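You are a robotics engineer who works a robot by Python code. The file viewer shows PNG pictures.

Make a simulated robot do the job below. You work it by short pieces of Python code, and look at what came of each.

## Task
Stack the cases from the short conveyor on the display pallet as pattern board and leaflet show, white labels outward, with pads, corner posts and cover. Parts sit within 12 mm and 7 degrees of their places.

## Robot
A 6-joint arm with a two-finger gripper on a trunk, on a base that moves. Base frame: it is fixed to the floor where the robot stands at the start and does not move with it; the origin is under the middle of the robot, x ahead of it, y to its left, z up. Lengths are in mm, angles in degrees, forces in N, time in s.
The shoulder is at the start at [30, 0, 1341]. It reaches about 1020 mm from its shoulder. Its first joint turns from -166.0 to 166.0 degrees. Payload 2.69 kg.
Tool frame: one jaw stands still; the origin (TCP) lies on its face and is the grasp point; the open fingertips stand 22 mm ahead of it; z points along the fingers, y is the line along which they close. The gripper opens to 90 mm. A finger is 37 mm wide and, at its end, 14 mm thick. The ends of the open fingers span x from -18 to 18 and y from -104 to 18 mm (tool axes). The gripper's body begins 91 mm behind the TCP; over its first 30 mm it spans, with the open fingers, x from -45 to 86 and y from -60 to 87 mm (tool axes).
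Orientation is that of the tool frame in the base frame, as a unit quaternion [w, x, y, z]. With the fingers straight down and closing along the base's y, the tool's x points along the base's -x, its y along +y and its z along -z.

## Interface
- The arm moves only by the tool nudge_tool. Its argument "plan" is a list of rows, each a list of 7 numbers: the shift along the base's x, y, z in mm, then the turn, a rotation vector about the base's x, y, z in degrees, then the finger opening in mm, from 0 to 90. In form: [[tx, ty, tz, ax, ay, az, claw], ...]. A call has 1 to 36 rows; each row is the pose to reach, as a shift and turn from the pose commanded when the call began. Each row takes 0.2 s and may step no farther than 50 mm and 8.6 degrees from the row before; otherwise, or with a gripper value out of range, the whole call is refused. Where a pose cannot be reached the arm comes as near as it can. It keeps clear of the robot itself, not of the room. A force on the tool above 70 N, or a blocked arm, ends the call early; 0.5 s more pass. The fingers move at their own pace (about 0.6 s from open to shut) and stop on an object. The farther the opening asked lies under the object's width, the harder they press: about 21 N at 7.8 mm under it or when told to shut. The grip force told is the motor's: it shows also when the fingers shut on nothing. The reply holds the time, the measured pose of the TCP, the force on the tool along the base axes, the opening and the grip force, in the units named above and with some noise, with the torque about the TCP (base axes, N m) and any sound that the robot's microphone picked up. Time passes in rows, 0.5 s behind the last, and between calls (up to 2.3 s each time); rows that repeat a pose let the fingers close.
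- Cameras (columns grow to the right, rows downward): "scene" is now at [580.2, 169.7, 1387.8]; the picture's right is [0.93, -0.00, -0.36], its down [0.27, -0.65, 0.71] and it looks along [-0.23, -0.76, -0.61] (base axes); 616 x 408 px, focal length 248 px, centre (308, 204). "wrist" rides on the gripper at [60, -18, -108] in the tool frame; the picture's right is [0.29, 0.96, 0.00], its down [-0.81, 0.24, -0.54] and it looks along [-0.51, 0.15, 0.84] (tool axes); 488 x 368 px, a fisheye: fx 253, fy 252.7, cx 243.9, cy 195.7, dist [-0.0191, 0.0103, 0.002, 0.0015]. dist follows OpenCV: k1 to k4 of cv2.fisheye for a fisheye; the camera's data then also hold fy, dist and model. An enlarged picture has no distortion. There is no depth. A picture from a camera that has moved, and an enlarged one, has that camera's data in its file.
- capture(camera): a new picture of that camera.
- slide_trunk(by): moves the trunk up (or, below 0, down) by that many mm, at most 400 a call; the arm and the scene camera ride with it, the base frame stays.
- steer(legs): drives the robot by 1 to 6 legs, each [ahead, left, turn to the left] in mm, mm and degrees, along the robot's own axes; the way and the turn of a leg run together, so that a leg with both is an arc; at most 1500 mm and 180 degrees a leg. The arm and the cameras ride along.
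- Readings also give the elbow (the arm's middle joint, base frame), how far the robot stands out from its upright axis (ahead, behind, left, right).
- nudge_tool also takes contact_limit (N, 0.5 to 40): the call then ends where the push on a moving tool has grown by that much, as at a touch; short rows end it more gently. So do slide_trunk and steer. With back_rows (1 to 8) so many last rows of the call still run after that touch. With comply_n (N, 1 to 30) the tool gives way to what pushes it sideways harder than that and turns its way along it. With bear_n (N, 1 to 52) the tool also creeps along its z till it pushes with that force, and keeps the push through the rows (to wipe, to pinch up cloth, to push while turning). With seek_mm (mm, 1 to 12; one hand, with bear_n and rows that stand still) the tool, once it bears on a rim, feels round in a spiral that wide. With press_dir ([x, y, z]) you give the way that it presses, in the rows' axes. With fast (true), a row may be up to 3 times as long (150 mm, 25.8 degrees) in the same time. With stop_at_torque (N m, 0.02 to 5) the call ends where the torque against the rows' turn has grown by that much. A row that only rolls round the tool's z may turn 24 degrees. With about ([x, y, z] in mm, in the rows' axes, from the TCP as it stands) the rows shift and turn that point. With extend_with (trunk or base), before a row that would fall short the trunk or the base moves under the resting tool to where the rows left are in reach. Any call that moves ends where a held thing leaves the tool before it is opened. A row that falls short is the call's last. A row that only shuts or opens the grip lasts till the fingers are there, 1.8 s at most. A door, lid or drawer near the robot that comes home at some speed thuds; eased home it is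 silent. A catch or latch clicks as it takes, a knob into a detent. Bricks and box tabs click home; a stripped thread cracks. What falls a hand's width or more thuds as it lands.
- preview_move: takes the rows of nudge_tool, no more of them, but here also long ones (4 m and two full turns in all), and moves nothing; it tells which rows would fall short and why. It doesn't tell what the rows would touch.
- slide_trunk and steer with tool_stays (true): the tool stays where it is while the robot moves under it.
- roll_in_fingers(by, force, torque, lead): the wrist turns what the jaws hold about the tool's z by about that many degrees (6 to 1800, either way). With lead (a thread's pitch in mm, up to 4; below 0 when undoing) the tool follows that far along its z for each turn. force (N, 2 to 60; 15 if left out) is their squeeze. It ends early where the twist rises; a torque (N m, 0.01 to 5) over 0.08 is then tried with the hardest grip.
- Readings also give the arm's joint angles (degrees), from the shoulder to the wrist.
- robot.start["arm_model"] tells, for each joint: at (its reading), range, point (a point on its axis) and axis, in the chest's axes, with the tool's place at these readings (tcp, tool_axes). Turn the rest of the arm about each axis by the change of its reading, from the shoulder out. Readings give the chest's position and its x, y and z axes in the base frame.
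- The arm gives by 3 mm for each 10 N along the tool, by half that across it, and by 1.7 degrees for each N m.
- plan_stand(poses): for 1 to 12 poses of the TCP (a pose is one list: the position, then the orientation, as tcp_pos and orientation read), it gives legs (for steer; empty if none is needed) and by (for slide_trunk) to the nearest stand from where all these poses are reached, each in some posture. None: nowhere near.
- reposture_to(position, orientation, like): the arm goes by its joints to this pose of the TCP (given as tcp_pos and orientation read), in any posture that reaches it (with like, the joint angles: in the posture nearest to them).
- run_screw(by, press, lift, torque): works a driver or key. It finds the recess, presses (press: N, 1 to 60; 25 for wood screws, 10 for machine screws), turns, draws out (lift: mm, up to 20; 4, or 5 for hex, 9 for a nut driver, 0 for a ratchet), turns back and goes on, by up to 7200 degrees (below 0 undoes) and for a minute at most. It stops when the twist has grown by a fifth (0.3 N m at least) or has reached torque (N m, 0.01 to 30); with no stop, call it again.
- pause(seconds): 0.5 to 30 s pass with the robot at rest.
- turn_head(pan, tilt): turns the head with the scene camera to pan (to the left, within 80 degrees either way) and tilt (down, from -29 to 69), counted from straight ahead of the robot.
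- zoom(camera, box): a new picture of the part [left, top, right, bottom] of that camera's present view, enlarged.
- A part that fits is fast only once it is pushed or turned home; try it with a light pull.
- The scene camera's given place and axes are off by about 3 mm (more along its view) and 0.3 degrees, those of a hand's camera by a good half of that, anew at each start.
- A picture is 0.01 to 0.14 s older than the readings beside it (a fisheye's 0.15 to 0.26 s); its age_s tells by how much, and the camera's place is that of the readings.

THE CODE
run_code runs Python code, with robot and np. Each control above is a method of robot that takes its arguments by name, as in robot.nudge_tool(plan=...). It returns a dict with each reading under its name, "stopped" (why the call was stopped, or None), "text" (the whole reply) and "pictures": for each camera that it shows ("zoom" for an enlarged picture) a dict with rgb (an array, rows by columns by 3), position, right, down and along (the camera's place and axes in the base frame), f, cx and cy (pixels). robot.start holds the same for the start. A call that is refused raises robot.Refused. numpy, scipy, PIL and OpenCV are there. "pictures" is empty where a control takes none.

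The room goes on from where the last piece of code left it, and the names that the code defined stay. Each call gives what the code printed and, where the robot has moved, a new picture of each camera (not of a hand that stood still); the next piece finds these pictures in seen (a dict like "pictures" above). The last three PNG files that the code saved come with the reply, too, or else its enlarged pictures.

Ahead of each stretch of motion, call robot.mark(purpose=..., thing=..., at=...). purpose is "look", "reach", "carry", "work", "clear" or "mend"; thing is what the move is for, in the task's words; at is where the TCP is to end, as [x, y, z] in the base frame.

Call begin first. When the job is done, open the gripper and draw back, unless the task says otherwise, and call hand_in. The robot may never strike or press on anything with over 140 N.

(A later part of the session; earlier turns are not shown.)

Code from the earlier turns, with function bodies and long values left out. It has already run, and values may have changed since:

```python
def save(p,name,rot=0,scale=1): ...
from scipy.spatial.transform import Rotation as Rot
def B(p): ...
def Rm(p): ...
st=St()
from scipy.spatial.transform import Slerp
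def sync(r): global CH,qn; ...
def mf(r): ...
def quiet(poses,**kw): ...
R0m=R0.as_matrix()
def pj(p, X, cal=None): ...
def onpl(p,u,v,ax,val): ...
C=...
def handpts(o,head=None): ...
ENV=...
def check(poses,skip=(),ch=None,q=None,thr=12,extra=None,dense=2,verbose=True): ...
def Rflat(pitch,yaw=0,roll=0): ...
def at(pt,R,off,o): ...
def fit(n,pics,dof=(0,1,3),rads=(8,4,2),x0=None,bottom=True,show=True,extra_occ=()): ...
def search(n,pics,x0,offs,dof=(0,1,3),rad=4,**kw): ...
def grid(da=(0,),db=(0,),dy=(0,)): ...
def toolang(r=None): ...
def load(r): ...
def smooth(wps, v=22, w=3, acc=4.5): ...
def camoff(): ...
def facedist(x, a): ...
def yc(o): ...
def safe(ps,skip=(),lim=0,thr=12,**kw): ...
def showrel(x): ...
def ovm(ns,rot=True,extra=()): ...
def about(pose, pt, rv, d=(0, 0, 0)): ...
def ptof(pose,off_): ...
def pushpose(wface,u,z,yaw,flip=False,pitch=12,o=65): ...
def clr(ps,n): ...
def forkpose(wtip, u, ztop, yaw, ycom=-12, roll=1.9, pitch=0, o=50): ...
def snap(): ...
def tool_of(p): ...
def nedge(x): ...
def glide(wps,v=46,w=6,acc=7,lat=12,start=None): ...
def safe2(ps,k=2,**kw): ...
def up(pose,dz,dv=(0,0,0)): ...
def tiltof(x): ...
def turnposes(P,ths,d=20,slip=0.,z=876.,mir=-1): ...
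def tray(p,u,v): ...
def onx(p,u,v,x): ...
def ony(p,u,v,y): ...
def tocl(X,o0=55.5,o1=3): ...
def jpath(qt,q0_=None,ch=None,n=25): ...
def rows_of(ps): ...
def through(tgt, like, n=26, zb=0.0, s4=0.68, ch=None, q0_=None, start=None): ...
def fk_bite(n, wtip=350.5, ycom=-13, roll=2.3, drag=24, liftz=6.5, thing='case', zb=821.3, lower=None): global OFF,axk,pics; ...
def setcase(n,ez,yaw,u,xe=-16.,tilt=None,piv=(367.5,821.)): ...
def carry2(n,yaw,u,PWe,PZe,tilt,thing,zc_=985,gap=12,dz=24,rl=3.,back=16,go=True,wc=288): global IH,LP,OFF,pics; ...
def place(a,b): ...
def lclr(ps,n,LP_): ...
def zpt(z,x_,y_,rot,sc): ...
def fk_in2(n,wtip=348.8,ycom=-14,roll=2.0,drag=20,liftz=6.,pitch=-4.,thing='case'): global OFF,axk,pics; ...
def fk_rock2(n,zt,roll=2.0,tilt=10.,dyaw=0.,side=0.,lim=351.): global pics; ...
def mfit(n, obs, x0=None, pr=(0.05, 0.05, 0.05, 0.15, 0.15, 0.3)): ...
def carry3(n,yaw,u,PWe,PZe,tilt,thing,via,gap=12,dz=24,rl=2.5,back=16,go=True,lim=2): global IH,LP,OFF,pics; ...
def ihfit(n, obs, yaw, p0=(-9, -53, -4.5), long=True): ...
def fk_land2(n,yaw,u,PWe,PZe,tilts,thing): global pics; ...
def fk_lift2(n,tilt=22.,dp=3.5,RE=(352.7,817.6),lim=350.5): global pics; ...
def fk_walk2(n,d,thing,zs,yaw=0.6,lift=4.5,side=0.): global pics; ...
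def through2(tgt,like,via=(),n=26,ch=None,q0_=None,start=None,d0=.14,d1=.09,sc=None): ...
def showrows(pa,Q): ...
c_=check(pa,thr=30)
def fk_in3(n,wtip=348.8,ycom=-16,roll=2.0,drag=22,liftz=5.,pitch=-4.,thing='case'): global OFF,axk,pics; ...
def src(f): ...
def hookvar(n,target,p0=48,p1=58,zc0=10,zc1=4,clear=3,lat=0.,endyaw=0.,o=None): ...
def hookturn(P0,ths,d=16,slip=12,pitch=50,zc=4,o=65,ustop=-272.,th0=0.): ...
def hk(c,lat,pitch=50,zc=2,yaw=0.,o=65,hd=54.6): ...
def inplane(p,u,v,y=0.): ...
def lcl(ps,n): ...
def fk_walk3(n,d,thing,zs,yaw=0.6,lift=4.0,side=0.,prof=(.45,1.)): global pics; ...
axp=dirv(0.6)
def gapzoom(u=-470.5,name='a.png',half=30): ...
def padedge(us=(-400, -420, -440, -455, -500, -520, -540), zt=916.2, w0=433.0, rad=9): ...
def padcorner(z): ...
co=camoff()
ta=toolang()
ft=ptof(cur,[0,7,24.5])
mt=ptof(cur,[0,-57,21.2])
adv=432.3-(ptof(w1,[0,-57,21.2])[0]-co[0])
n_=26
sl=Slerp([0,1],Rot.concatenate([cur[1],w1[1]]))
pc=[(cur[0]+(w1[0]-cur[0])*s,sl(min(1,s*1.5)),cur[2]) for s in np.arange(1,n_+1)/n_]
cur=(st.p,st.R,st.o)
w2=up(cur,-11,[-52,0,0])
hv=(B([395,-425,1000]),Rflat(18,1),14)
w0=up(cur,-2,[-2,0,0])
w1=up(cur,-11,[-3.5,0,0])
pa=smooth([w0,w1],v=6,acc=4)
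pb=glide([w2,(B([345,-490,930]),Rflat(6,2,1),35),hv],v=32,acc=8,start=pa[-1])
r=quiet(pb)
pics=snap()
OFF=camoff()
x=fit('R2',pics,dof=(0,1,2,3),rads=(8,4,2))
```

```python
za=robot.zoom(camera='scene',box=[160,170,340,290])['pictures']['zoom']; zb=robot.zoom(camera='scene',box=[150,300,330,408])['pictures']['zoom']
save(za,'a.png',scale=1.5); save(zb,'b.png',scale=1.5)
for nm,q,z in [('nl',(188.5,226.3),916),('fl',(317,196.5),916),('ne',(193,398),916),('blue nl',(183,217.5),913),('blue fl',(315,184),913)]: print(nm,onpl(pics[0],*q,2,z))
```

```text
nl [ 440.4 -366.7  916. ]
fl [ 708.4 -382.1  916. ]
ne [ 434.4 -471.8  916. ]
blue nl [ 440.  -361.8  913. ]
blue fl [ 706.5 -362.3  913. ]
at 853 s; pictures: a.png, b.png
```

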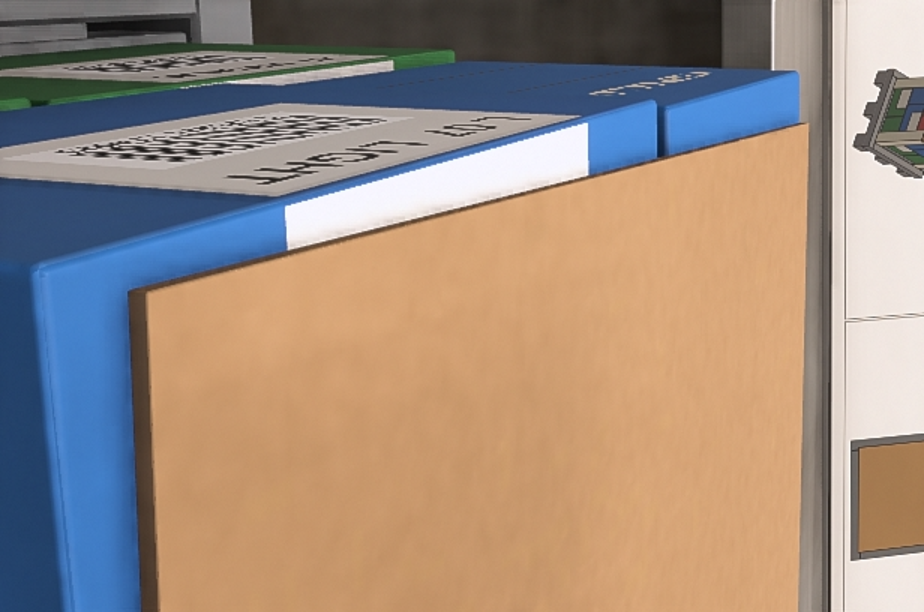

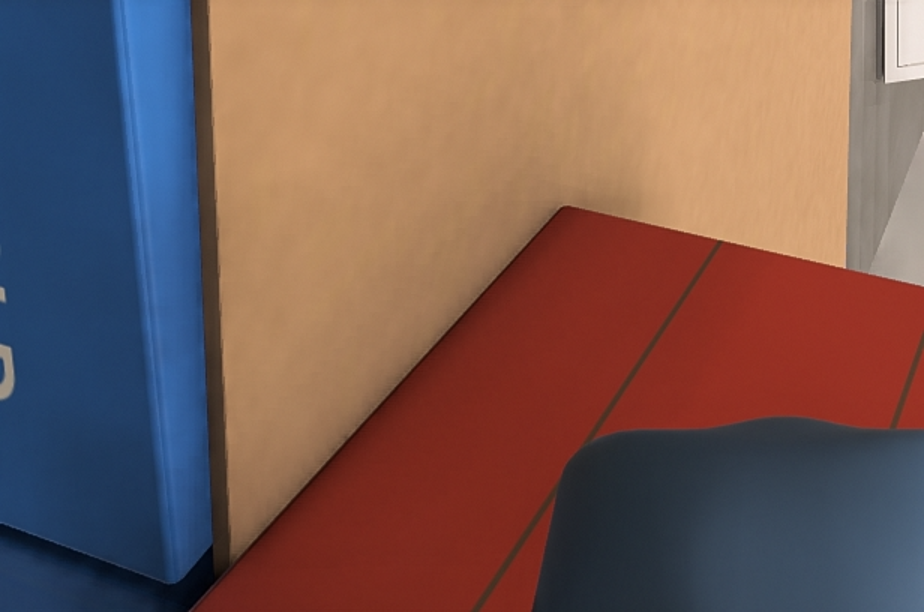

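```python
ENV['pad2']=(np.array([567.4,-509.3,914.5,-3.3,0,0]),np.array([270,270,3.])); C['R2'][2]=975.
OFF=np.array([2.2,1.,1.5]); cur=(st.p,st.R,st.o)
x=C['R2']; face=lambda u:x[0]-54.6/np.cos(np.radians(x[3]))-(u-x[1])*np.tan(np.radians(x[3]))
print(face(-555),face(-622))
pre=pushpose(face(-622)-5,-589,948,-1.,pitch=0,o=65)
pa=glide([(B([352,-440,990]),Rflat(12,2),25),(B([335,-510,962]),Rflat(4,4),55),pre],v=34,acc=8)
c_=clr(pa,'R2'); print(c_); safe(pa,thr=20); assert min(c_[1:])>=3
robot.mark(purpose='mend',thing='turn the red case and the second pad square',at=list(map(float,pre[0]))); r=quiet(pa)
pics=snap(); OFF=camoff(); print(OFF); x=fit('R2',pics,dof=(0,1,2,3),rads=(6,3,2)); print(clr([pre],'R2')); ovm(['R2'],extra=[ENV['pad2']])
```

```text
506.6562665689383 500.1830458076176
[14, 14, 21, 30, 36, 40, 40, 37, 26, 8, -17, -40, -49, -49, -49, -49]
rows 16 ikerr 0.0 jmargin 41 minJ5 31 maxdq 7 qend [ 32.  57.   0.  68. -54. -50.  41.] near {'pad2': (15.5, 'fix', 13), 'B2': (19.4, 'fix', 13), 'R2': (-51.1, 'fix', 12)}
Traceback (most recent call last):
  File "code369", line 7, in <module>
    c_=clr(pa,'R2'); print(c_); safe(pa,thr=20); assert min(c_[1:])>=3
                                ~~~~^^^^^^^^^^^
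  File "code81", line 21, in safe
    if c['err']>1 or c['jm']<1.5 or c['j5']<10 or c['dq']>25 or bad: raise RuntimeError('path check failed')
                                                                     ^^^^^^^^^^^^^^^^^^^^^^^^^^^^^^^^^^^^^^^
RuntimeError: path check failed
at 853 s; pictures: none, as the robot has not moved
```

```python
def face(n,u):
    x=C[n]; y0=np.radians((x[3]+45)%90-45); hd=facedist(x,180)[0]; return x[0]-hd/np.cos(y0)-(u-x[1])*np.tan(y0)
print(face('R2',-555),face('R2',-622))
pre=pushpose(face('R2',-622)-5,-589,948,-1.,pitch=0,o=65)
pa=glide([(B([352,-440,990]),Rflat(12,2),25),(B([335,-510,962]),Rflat(4,4),55),pre],v=34,acc=8)
c_=clr(pa,'R2'); print(c_); safe(pa,thr=20); assert min(c_[1:])>=3
robot.mark(purpose='mend',thing='turn the red case and the second pad square',at=list(map(float,pre[0]))); r=quiet(pa)
pics=snap(); OFF=camoff(); print(OFF); x=fit('R2',pics,dof=(0,1,2,3),rads=(6,3,2)); print(clr([pre],'R2')); ovm(['R2'],extra=[ENV['pad2']])
```

```text
396.9477865139458 390.4745657526251
[14, 14, 21, 29, 35, 38, 36, 27, 15, 8, 5]
rows 11 ikerr 0.0 jmargin 41 minJ5 31 maxdq 5 qend [ 38.  46.   0.  91. -52. -61.  32.] near {'R2': (2.7, 'mov', 10)}
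tcp [ 361.8 -554.6  948.5] cmd [ 363.3 -554.3  949.5] F [ 0.  -0.7 -0.3] T [-22. -34.  40.] o 65.3 g 0.1 
[1.8 1.3 0.7]
R2 [ 451.9 -556.1  975.2  173.8    0.     0. ] n [30, 41] med 0.1 inl 0.99
[4]
at 856 s; pictures: scene, wrist, a.png, b.png
```

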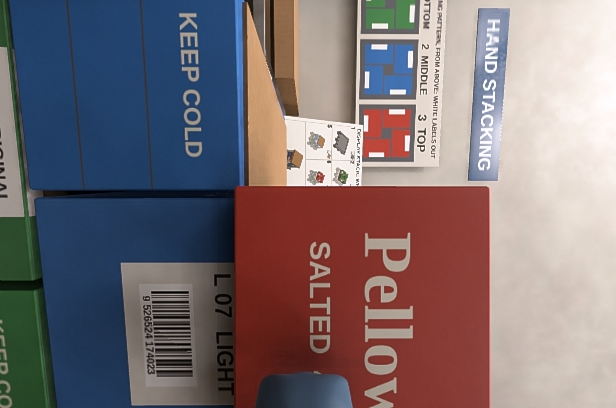

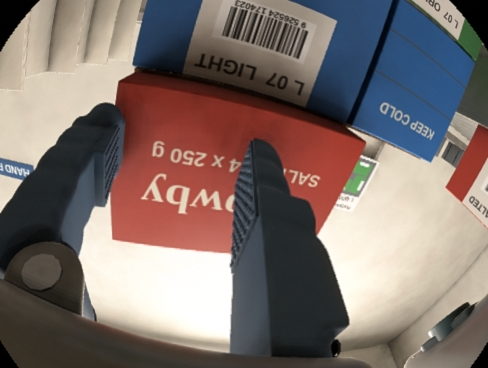

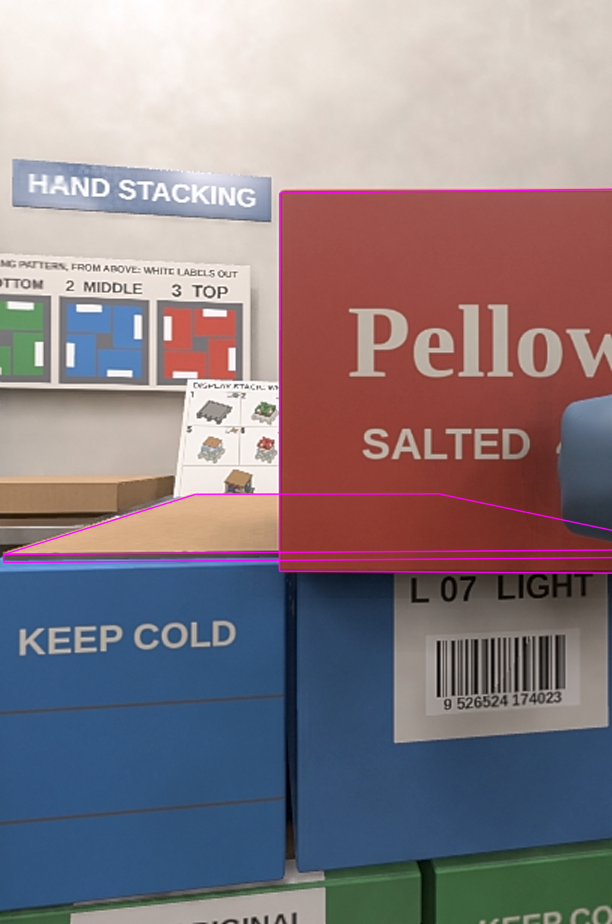

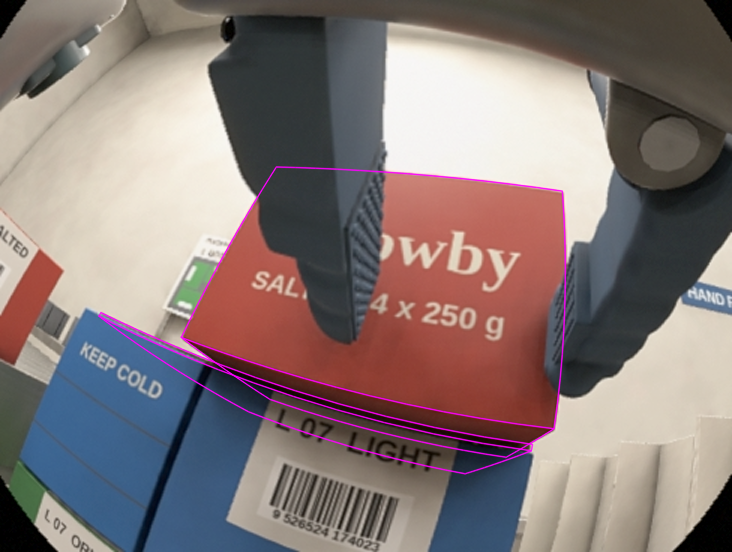

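```python
def padfit(x0,show=True):
    # fit the pad's top edges seen in the scene picture
    from scipy.ndimage import map_coordinates
    p=pics[0]; im=p['rgb'].astype(np.float32); x=np.array(x0,float)
    return x
print([onpl(pics[0],*q,2,916).round(1) for q in [(286.5,129.5),(246.5,4)]])
cur=(st.p,st.R,st.o); pc=[up(cur,0,[1,4,0]),up(cur,0,[2,7,0]),up(cur,0,[17,7,0])]
robot.mark(purpose='mend',thing='turn the red case and the second pad square',at=list(map(float,pc[-1][0]))); r=quiet(pc)
pics=snap(); OFF=camoff(); x=search('R2',pics,C['R2']+[6,0,0,4,0,0],grid((-3,0,3),(-2,0,2),(-2,0,2)),dof=(0,1,2,3)); ovm(['R2'],extra=[ENV['pad2']])
```

```text
[array([ 720.9, -379.3,  916. ]), array([ 441.9, -366.7,  916. ])]
tcp [ 378.6 -547.3  949. ] cmd [ 380.3 -547.3  949.5] F [-1.3 -1.8  0.5] T [   0.  -36. -160.] o 65.6 g 1.0 
R2 [ 459.  -554.1  975.4  178.2    0.     0. ] n [65, 31] med 0.15 inl 0.94
at 857 s; pictures: scene, wrist, a.png, b.png
```

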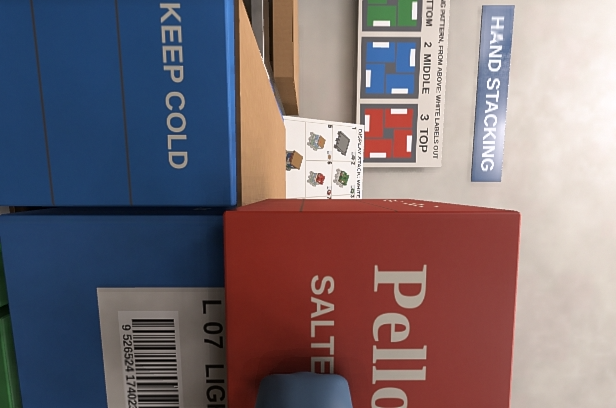

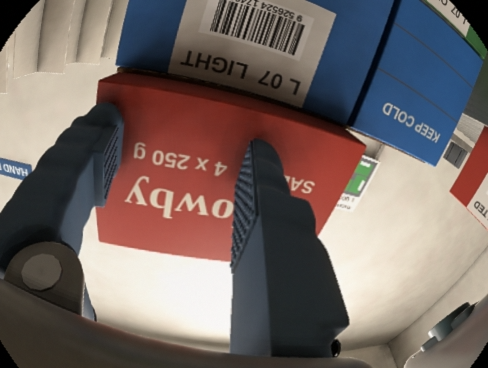

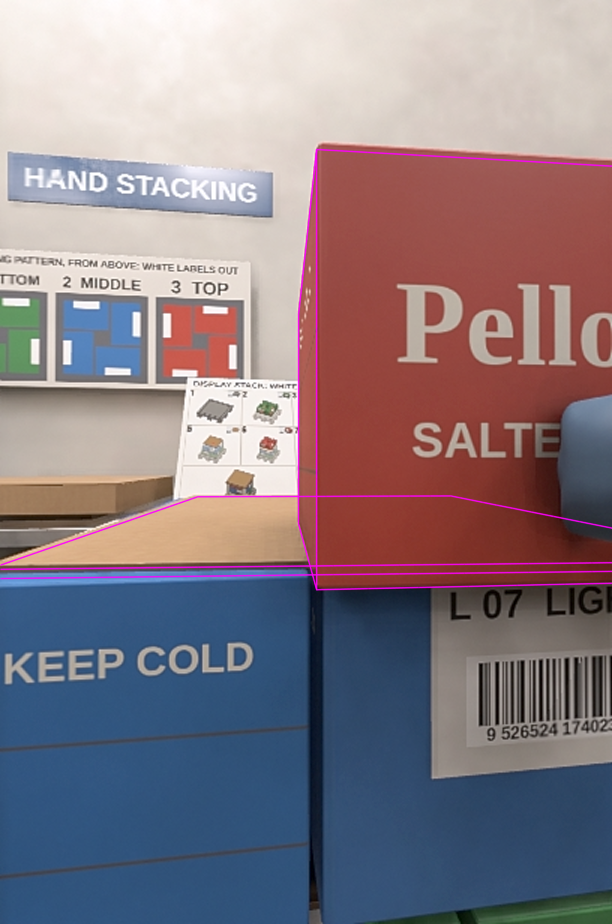

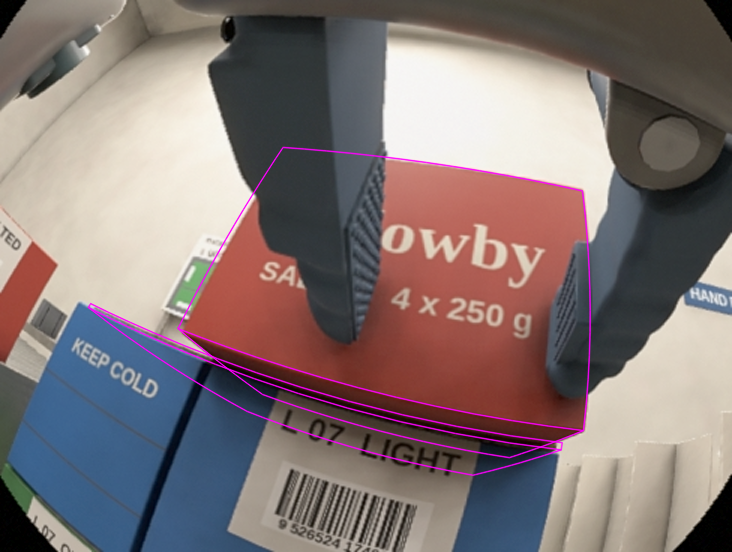

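```python
za=robot.zoom(camera='scene',box=[225,0,345,140])['pictures']['zoom']; save(za,'a.png',rot=90,scale=1.5); print(za['rgb'].shape)
zb=robot.zoom(camera='scene',box=[255,90,330,140])['pictures']['zoom']; save(zb,'b.png',rot=90,scale=1.5)
zc=robot.zoom(camera='wrist',box=[90,40,150,100])['pictures']['zoom']; save(zc,'c.png',rot=180,scale=1.5)
```

```text
(408, 616, 3)
at 857 s; pictures: a.png, b.png, c.png
```

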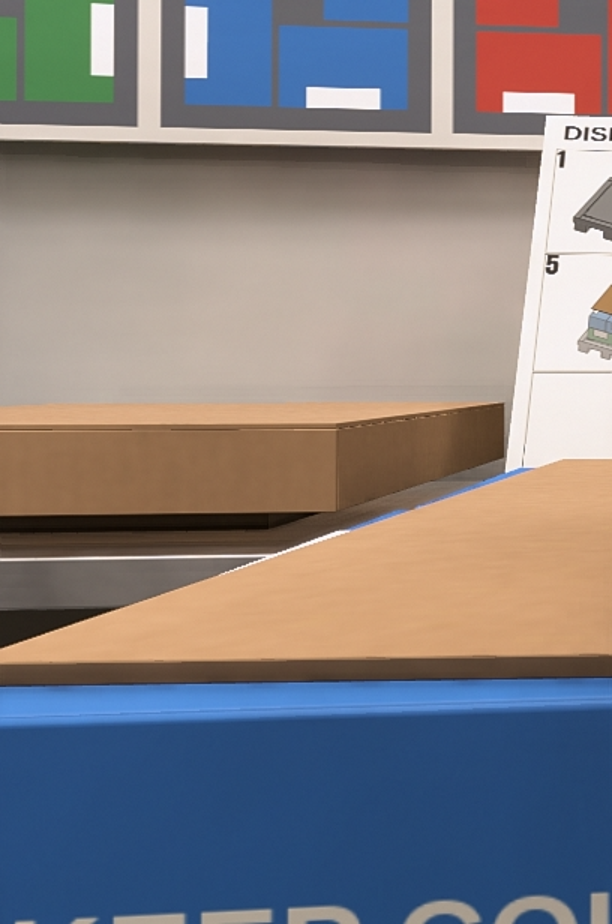

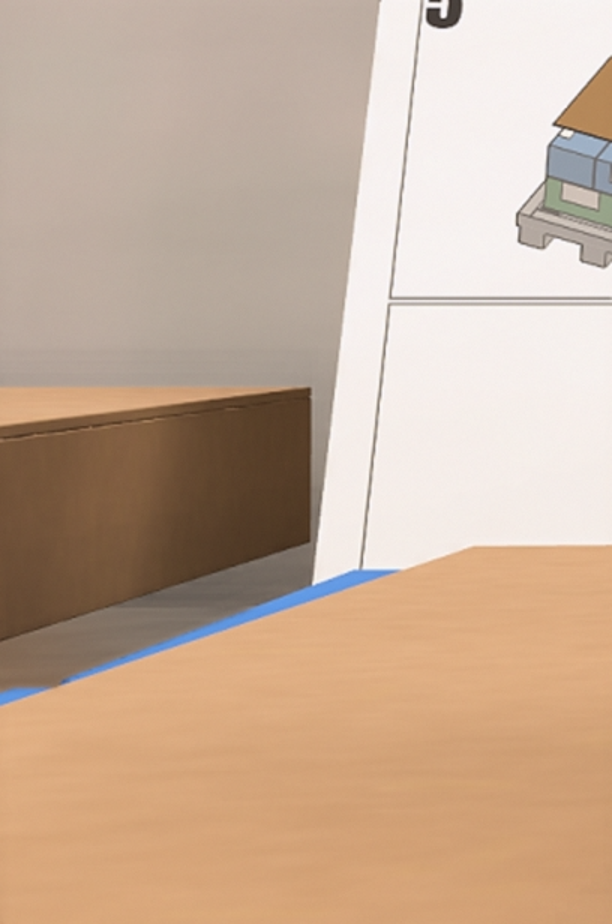

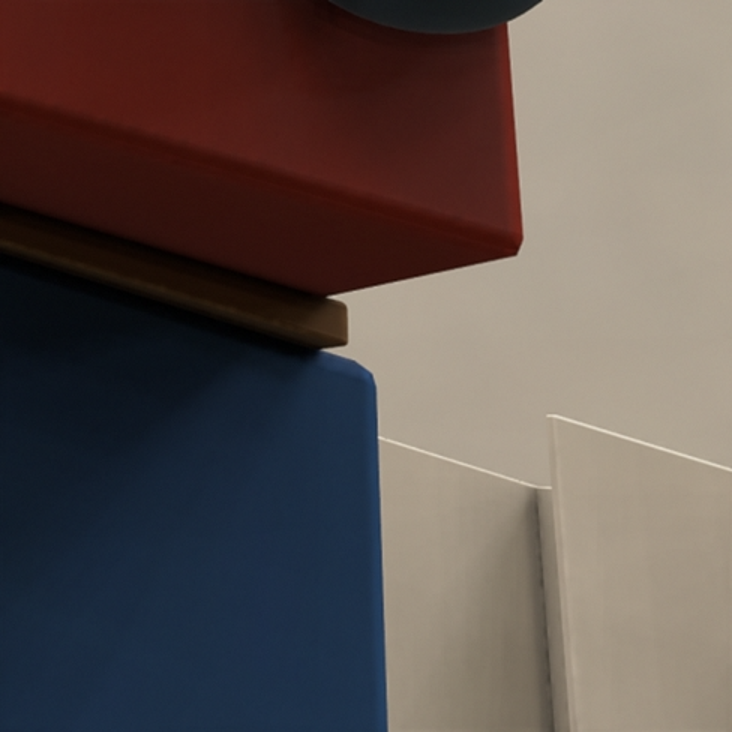

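```python
print('pad fl',onpl(zb,*zpt(zb,470,547,90,1.5),0,709.),'blue fl',onpl(zb,*zpt(zb,355,570,90,1.5),0,709.6))
print('pad nr',onpl(zc,*zpt(zc,347,303,180,1.5),2,916),onpl(zc,*zpt(zc,347,345,180,1.5),2,913),'blue nr',onpl(zc,*zpt(zc,372,368,180,1.5),2,912.5))
print('pad front',[onpl(za,*zpt(za,*q,90,1.5),2,913).round(1) for q in [(10,686),(600,677)]],'blue front',[onpl(za,*zpt(za,*q,90,1.5),2,912).round(1) for q in [(10,722),(600,706)]])
print('left edge',[onpl(za,*zpt(za,*q,90,1.5),2,916).round(1) for q in [(2,649),(220,573),(400,513),(560,460)]])
```

```text
pad fl [ 709.  -377.8  918.5] blue fl [ 709.6 -363.3  915.6]
pad nr [ 433.4 -637.3  916. ] [ 432.6 -636.9  913. ] blue nr [ 436.1 -640.   912.5]
pad front [array([ 449.6, -365.7,  913. ]), array([ 446.7, -435.3,  913. ])] blue front [array([ 438.7, -372.9,  912. ]), array([ 438.3, -436.7,  912. ])]
left edge [array([ 455.6, -360.8,  916. ]), array([ 505.9, -361.8,  916. ]), array([ 582.7, -365.2,  916. ]), array([ 733.9, -372.2,  916. ])]
at 857 s; pictures: none, as the robot has not moved
```

```python
cur=(st.p,st.R,st.o); ft=ptof(cur,[0,7,24.5]); mt=ptof(cur,[0,2*yc(65)-7,19]); print(ft-OFF,mt-OFF)
c2=about(cur,mt,[0,0,4.5])
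pc=[up(c2,0,[-6,-3,0]),up(c2,0,[-12,-5,0]),up(c2,0,[-12,-5,0]),up(c2,0,[12.5,-5,0])]
robot.mark(purpose='mend',thing='turn the red case and the second pad square',at=list(map(float,pc[-1][0]))); r=quiet(pc)
pics=snap(); OFF=camoff(); x=search('R2',pics,C['R2']+[6,1,0,4,0,0],grid((-3,0,3),(-2,0,2),(-2,0,2)),dof=(0,1,2,3)); ovm(['R2'],extra=[ENV['pad2']])
q=pj(pics[0],np.array([[709,-370,916.]]))[0]; zb=robot.zoom(camera='scene',box=[int(q[0]-37),int(q[1]-25),int(q[0]+38),int(q[1]+25)])['pictures']['zoom']; save(zb,'b.png',rot=90,scale=1.5)
q=pj(pics[1],np.array([[435,-636,915.]]))[0]; zc=robot.zoom(camera='wrist',box=[int(q[0]-30),int(q[1]-30),int(q[0]+30),int(q[1]+30)])['pictures']['zoom']; save(zc,'c.png',rot=180,scale=1.5)
```

```text
[ 402.5 -538.6  949.1] [ 403.8 -618.2  949.1]
tcp [ 387.8 -554.8  946.6] cmd [ 387.3 -554.4  949.5] F [-0.7 -0.2  1. ] T [-3. 14. 10.] o 65.3 g 0.1 
R2 [ 465.8 -552.1  976.   183.2    0.     0. ] n [50, 30] med 0.08 inl 1.0
at 858 s; pictures: scene, wrist, a.png, b.png, c.png
```

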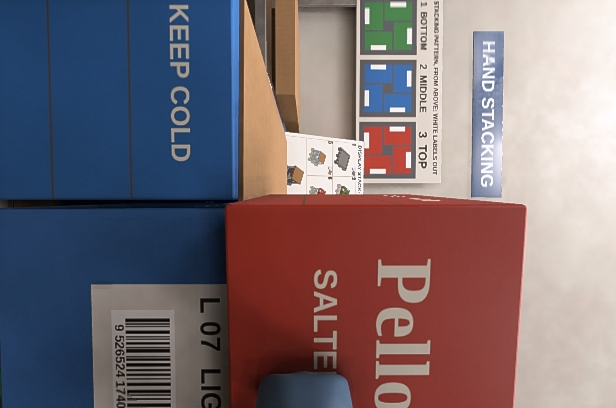

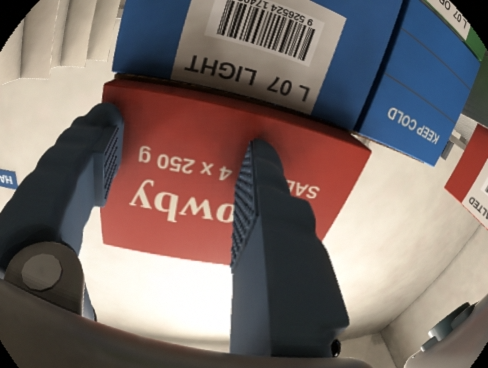

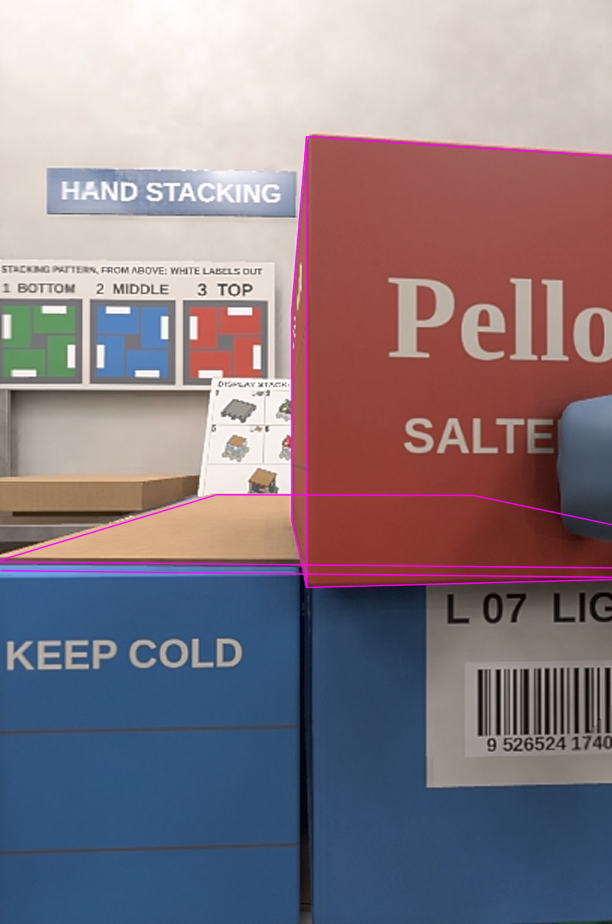

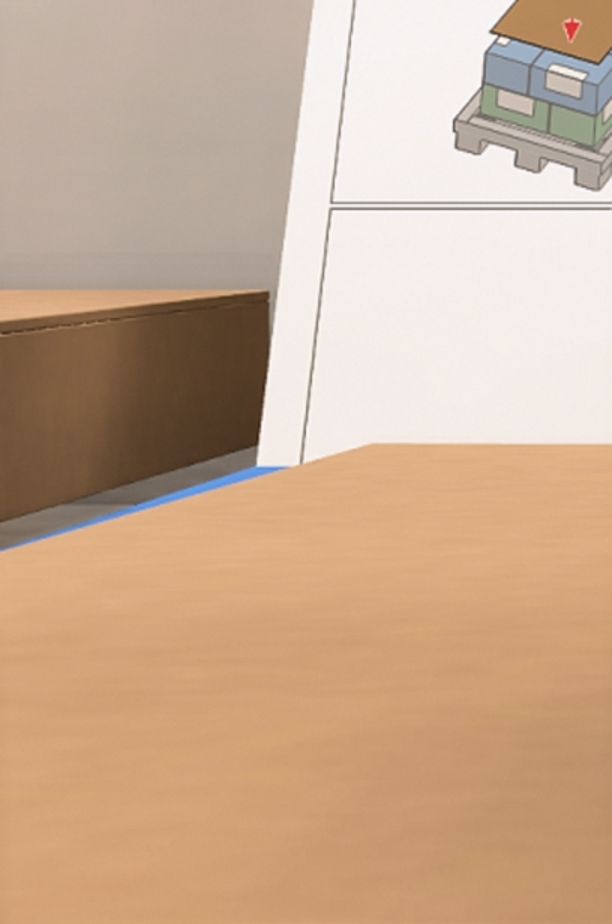

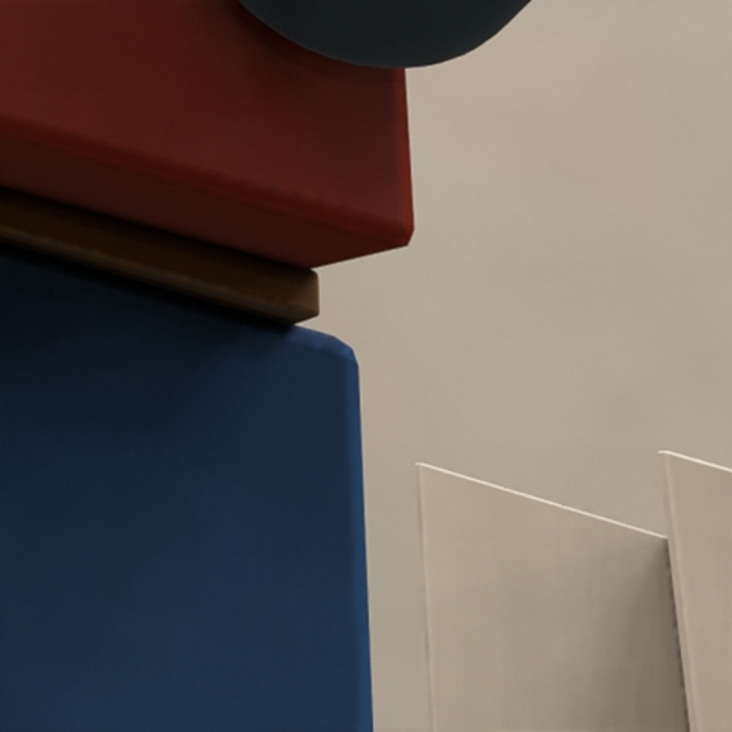

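```python
ENV['pad2']=(np.array([570.7,-505.5,914.5,-2.1,0,0]),np.array([270,270,3.])); C['R2'][2]=975.
OFF=np.array([2.4,1.,2.]); cur=(st.p,st.R,st.o)
Rp=Rflat(10,0,90)
hov=at(np.array([456,-391,926.])+OFF,Rp,np.array([0,0,22.]),90); prs=up(hov,-10)
print(Rm(hov[0]),clr([hov,prs],'B4'),clr([hov,prs],'G1'))
P_,L_=handpts(90); X_=(Rp.apply(P_)+prs[0])@R0m-OFF
for l in set(L_): print(l,X_[L_==l].min(0).round(),X_[L_==l].max(0).round())
pa=glide([up(cur,0,[-22,3,0]),(B([350,-490,950]),Rflat(3,5,20),72),(B([370,-410,945]),Rflat(8,1,75),88),up(hov,8,[-14,0,0]),hov],v=40,w=8,acc=8)
check(pa,thr=25); print(clr(pa,'R2'),clr(pa,'B4'))
```

```text
[ 436.7 -390.   931.8] [6, 4] [37, 27]
head [ 272. -436. 1005.] [ 397. -346. 1091.]
cam [ 303. -305.  891.] [ 346. -305.  951.]
body [ 148. -436.  877.] [ 353. -346. 1018.]
fix [ 346. -409.  916.] [ 460. -373.  963.]
mov [ 330. -409.  817.] [ 423. -373.  908.]
rows 19 ikerr 0.0 jmargin 39 minJ5 41 maxdq 7 qend [ 18.  41.   0.  96. -30. -41. 110.] near {'pad2': (11.7, 'fix', 18), 'R2': (0.0, 'mov', 0), 'B4': (3.4, 'mov', 18)}
[4, 16, 26, 34, 37, 36, 34, 32, 31, 32, 34, 37, 42, 48, 55, 60, 55, 48, 46] [79, 83, 84, 80, 73, 66, 63, 62, 61, 60, 58, 55, 50, 44, 32, 23, 19, 9, 6]
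at 858 s; pictures: none, as the robot has not moved
```

```python
robot.mark(purpose='mend',thing='square the second pad',at=list(map(float,prs[0]))); r=quiet(pa)
pics=snap(); OFF=camoff(); print(OFF,toolang()); ovm(['B4','R2'],rot=False,extra=[ENV['pad2']])
```

```text
tcp [ 435.3 -389.9  931.8] cmd [ 436.7 -390.   931.8] F [-0.6  0.6 -1. ] T [ -8. -31.  10.] o 88.0 g 0.0 
[2.7 1.8 0.8] [ 0.1  9.8 80.2]
at 863 s; pictures: scene, wrist, a.png, b.png
```

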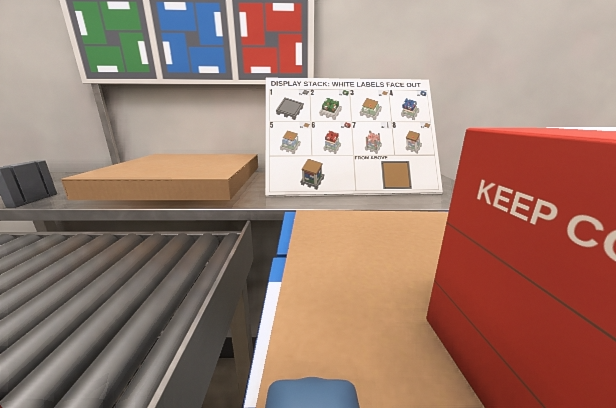

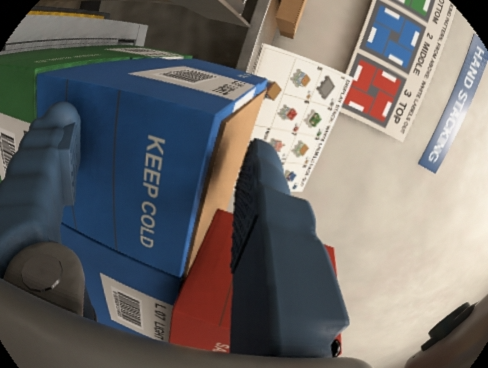

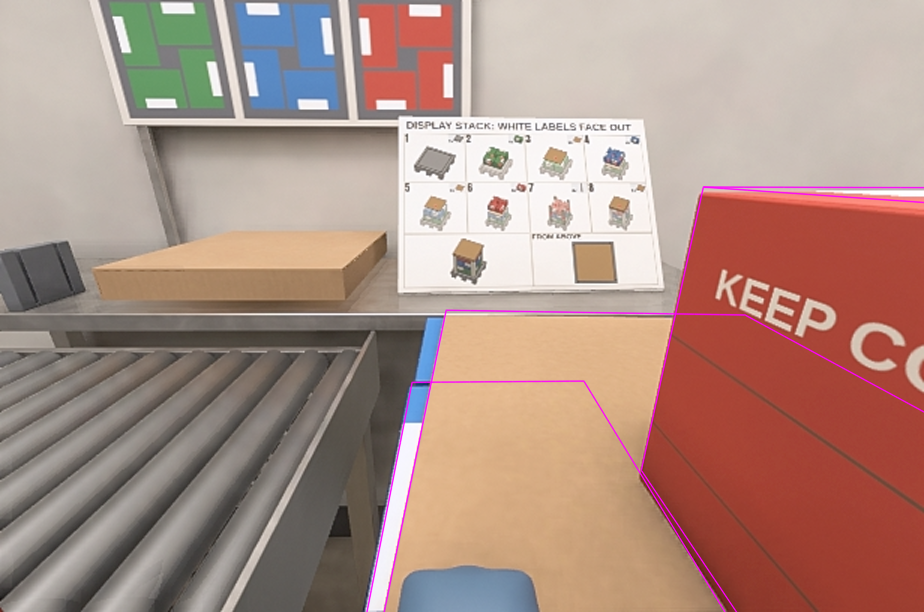

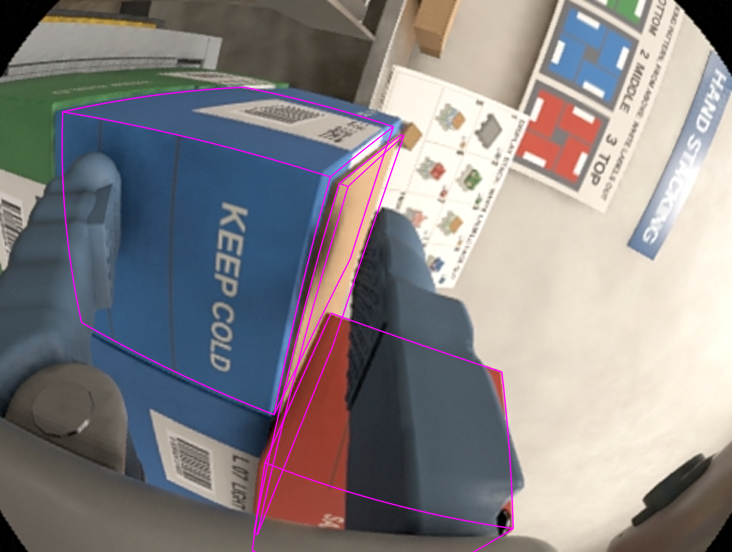

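```python
def padleft():
    # left edge of the pad and of the blue layer in the scene picture
    out=[]; im=pics[0]['rgb'].astype(float)
    for row in (216,240,300,350,400):
        c=im[row,215:320]; isp=(c[:,0]>c[:,2]+45)&(c[:,0]>150); k=np.where(isp)[0]; k=[i for i in k if isp[i:i+4].all()]
        out.append(onpl(pics[0],215+k[0]-.5,row,2,916.)[:2].round(1).tolist())
    return out
print(padleft())
cur=(st.p,st.R,st.o); pa=[up(cur,-d) for d in (4,7,9,10.5,12,13.5,15,16.5)]
r=quiet(pa,contact_limit=10); sync(r); print(Rm(r['force']))
pics=snap(); print(padleft(), tool_of(pics[1])[0])
```

```text
[[676.6, -375.0], [614.4, -372.5], [528.4, -368.7], [489.8, -366.9], [464.6, -366.2]]
tcp [ 436.9 -390.2  918.5] cmd [ 436.7 -390.   915.3] F [-0.6 -0.1  7.2] T [  38. -180.  -30.] o 88.0 g 0.1 
[-0.6 -0.1  7.2]
[[653.2, -373.5], [595.2, -371.8], [516.1, -367.9], [481.0, -366.9], [458.3, -366.2]] [ 435.3 -391.5  918.2]
at 864 s; pictures: scene, wrist
```

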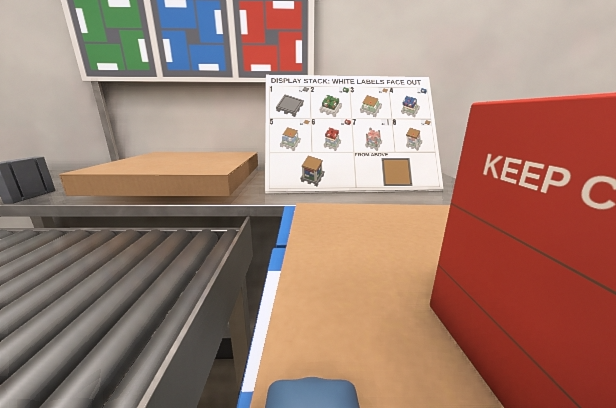

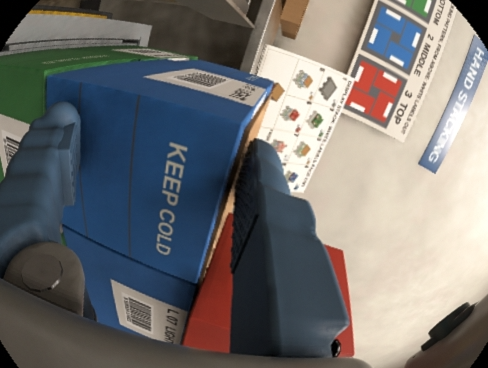

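```python
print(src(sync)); st.p,st.R=pa[-1][0],pa[-1][1]; cur=(st.p,st.R,st.o)
pb=[up(cur,-2),up(cur,-2,[-5.5,1,0]),up(cur,-2,[-11,2,0])]
r=quiet(pb); pics=snap(); print(padleft(), tool_of(pics[1])[0])
```

```text
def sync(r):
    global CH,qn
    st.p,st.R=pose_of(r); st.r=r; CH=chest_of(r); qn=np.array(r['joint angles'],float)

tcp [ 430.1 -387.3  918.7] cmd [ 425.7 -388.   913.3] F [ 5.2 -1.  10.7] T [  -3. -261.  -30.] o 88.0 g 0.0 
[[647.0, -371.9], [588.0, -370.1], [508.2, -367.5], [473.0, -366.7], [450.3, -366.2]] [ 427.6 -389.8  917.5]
at 865 s; pictures: scene, wrist
```

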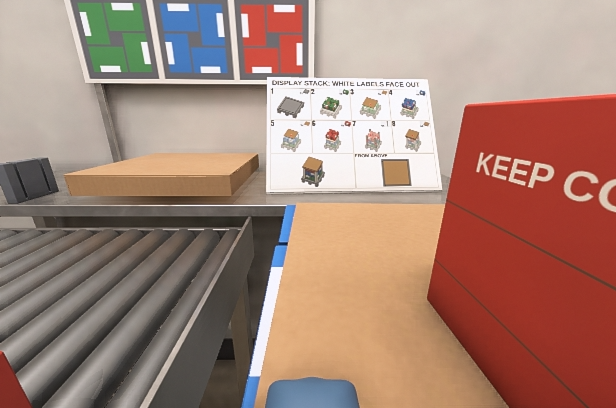

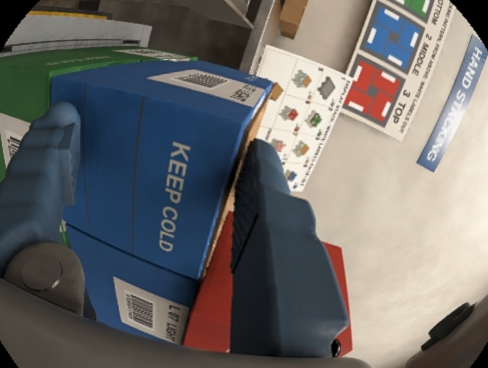

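```python
cur=(st.p,st.R,st.o); pb=[up(cur,-1.5,[-3.5,1,0]),up(cur,-1.5,[-7,2,0])]
r=quiet(pb); pics=snap(); print(padleft(), tool_of(pics[1])[0])
z=robot.zoom(camera='wrist',box=[185,95,275,185])['pictures']['zoom']; save(z,'a.png',scale=1.5)
```

```text
tcp [ 420.7 -386.7  917.2] cmd [ 418.7 -386.   911.8] F [ 5.9 -1.7 12.8] T [  20. -299.  -40.] o 88.0 g 0.1 
[[639.3, -371.6], [580.1, -369.7], [500.2, -367.3], [465.1, -366.3], [442.4, -366.0]] [ 420.2 -388.2  916.6]
at 866 s; pictures: scene, wrist, a.png
```

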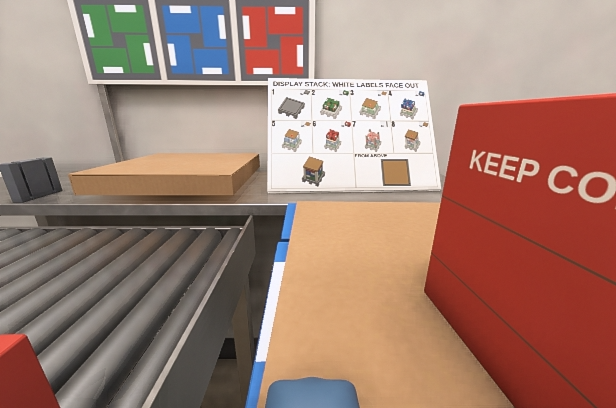

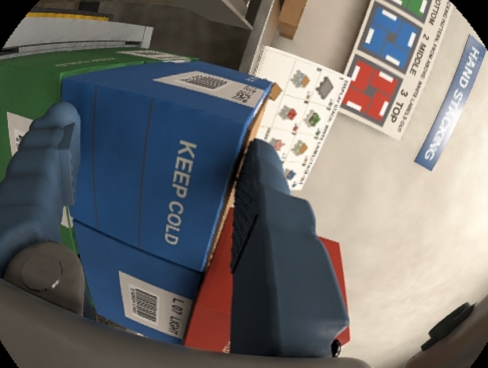

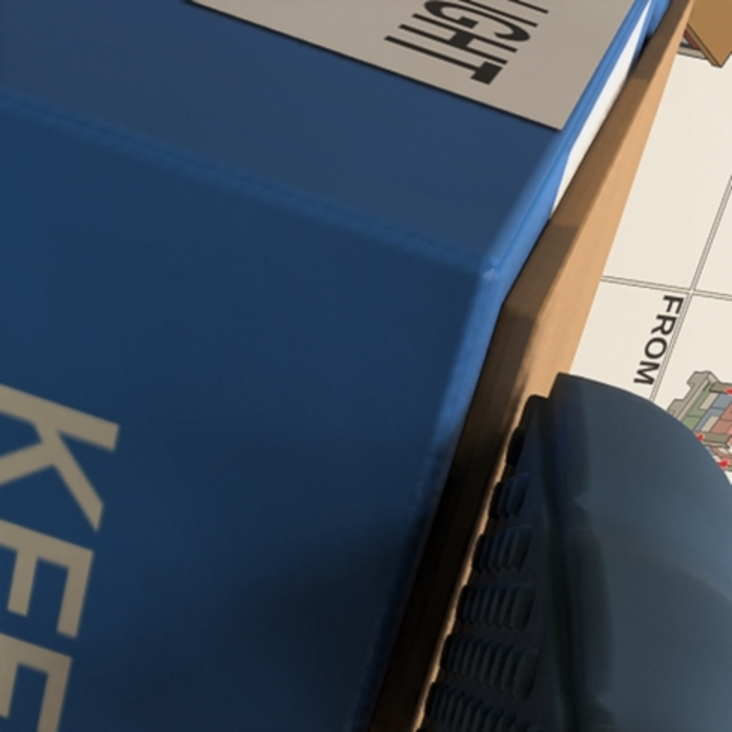

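```python
print('pad corner',onpl(z,*zpt(z,545,318,0,1.5),1,-366.),onpl(z,*zpt(z,505,305,0,1.5),1,-366.),'blue corner',onpl(z,*zpt(z,490,272,0,1.5),1,-361.))
old=C['B4'].copy(); x=fit('B4',pics,dof=(0,1,2,3),rads=(6,3,2)); C['B4']=old
old=C['R2'].copy(); x=fit('R2',pics,dof=(0,1,3),rads=(6,3,2))
zb=robot.zoom(camera='scene',box=[260,185,440,300])['pictures']['zoom']; save(zb,'a.png',scale=1.5)
```

```text
pad corner [ 439.8 -366.   910.7] [ 439.6 -366.   907.9] blue corner [ 428.3 -361.   907. ]
B4 [ 509.7 -412.7  849.1  -89.     0.     0. ] n [5, 56] med 0.16 inl 0.98
R2 [ 473.9 -555.9  975.   183.7    0.     0. ] n [14, 12] med 0.04 inl 0.93
at 866 s; pictures: a.png
```

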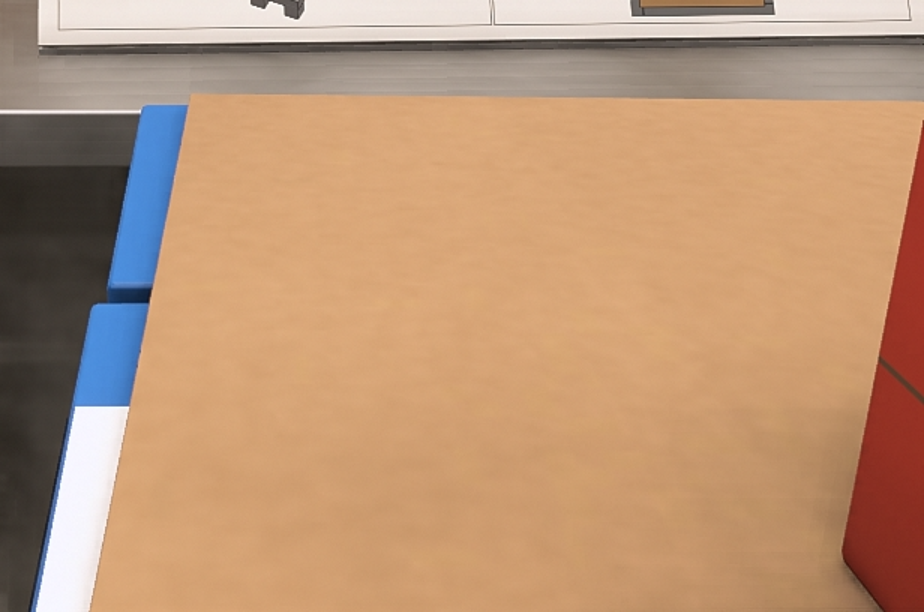

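```python
C['R2']=np.array([465.8,-552.1,975.,183.5,0,0]); ENV['pad2']=(np.array([570.3,-504.5,914.5,-1.8,0,0]),np.array([270,270,3.]))
OFF=np.array([1.6,0.8,0.5]); cur=(st.p,st.R,st.o); x=C['R1']; C['R1'][2]=879.5; C['R3'][2]=879.5; C['R4'][2]=879.5
pre=forkpose(280,x[1],812,3.6,ycom=-16,roll=2.,pitch=-2)
p0=smooth([up(cur,14,[0,0,0])],v=8,acc=6)
pb=glide([up(cur,18,[-45,0,0]),(B([280,-380,900]),Rflat(5,1,55),70),(B([228,-260,840]),Rflat(1,3,20),55),(B([225,-60,800]),Rflat(-1,3.5,3),50),up(pre,0,[-25,-40,0]),pre],start=p0[-1],v=46,w=8,acc=8,lat=14)
pa=p0+pb; safe2(pa,3,thr=25,lim=8); c_=clr(pa,'R3'); print(c_,clr(pa,'R1'))
robot.mark(purpose='reach',thing='red case at the rail',at=list(map(float,pre[0]))); r=quiet(pa)
pics=snap(); OFF=camoff(); print(OFF,toolang())
x=search('R1',pics,C['R1'],grid((-6,-3,0,3),(-4,0,4),(-2,0,2)),dof=(0,1,2,3)); ovm(['R1','R4'])
```

```text
rows 28 ikerr 0.0 jmargin 8 minJ5 43 maxdq 10 qend [-43.  57.   0. 109.  39. -80.  -7.] near {'pad2': (5.7, 'fix', 0), 'R1': (12.5, 'fix', 27), 'B4': (9.6, 'fix', 0)}
Traceback (most recent call last):
  File "code381", line 6, in <module>
    pa=p0+pb; safe2(pa,3,thr=25,lim=8); c_=clr(pa,'R3'); print(c_,clr(pa,'R1'))
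              ~~~~~^^^^^^^^^^^^^^^^^^^
  File "code153", line 4, in safe2
    return safe(ps[k:],ch=CH,q=q,**kw)
  File "code81", line 21, in safe
    if c['err']>1 or c['jm']<1.5 or c['j5']<10 or c['dq']>25 or bad: raise RuntimeError('path check failed')
                                                                     ^^^^^^^^^^^^^^^^^^^^^^^^^^^^^^^^^^^^^^^
RuntimeError: path check failed
at 866 s; pictures: none, as the robot has not moved
```

```python
safe2(pa,3,thr=25,lim=4); c_=clr(pa,'R3'); print(c_,clr(pa,'R1')); assert min(c_)>15
robot.mark(purpose='reach',thing='red case at the rail',at=list(map(float,pre[0]))); r=quiet(pa)
pics=snap(); OFF=camoff(); print(OFF,toolang())
x=search('R1',pics,C['R1'],grid((-6,-3,0,3),(-4,0,4),(-2,0,2)),dof=(0,1,2,3)); ovm(['R1','R4'])
```

```text
rows 28 ikerr 0.0 jmargin 8 minJ5 43 maxdq 10 qend [-43.  57.   0. 109.  39. -80.  -7.] near {'pad2': (5.7, 'fix', 0), 'R1': (12.5, 'fix', 27), 'B4': (9.6, 'fix', 0)}
[30, 30, 30, 30, 30, 30, 31, 37, 48, 66, 79, 81, 84, 69, 49, 37, 40, 44, 47, 48, 47, 45, 54, 89, 131, 171, 202, 223, 238, 247, 250] [383, 383, 383, 383, 383, 384, 384, 383, 385, 389, 396, 380, 362, 338, 312, 286, 266, 252, 234, 210, 184, 159, 141, 108, 73, 53, 45, 32, 22, 16, 14]
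tcp [257.3 151.8 793.3] cmd [258.1 151.5 794.9] F [ 1.1 -0.1  0. ] T [-6. 28. 20.] o 50.4 g 0.1 
[ 1.9 -0.5  1. ] [ 3.8 -2.1  1.8]
R1 [376.2 136.2 879.5 -88.9   0.    0. ] n [63, 14] med 0.25 inl 1.0
at 874 s; pictures: scene, wrist, a.png, b.png
```

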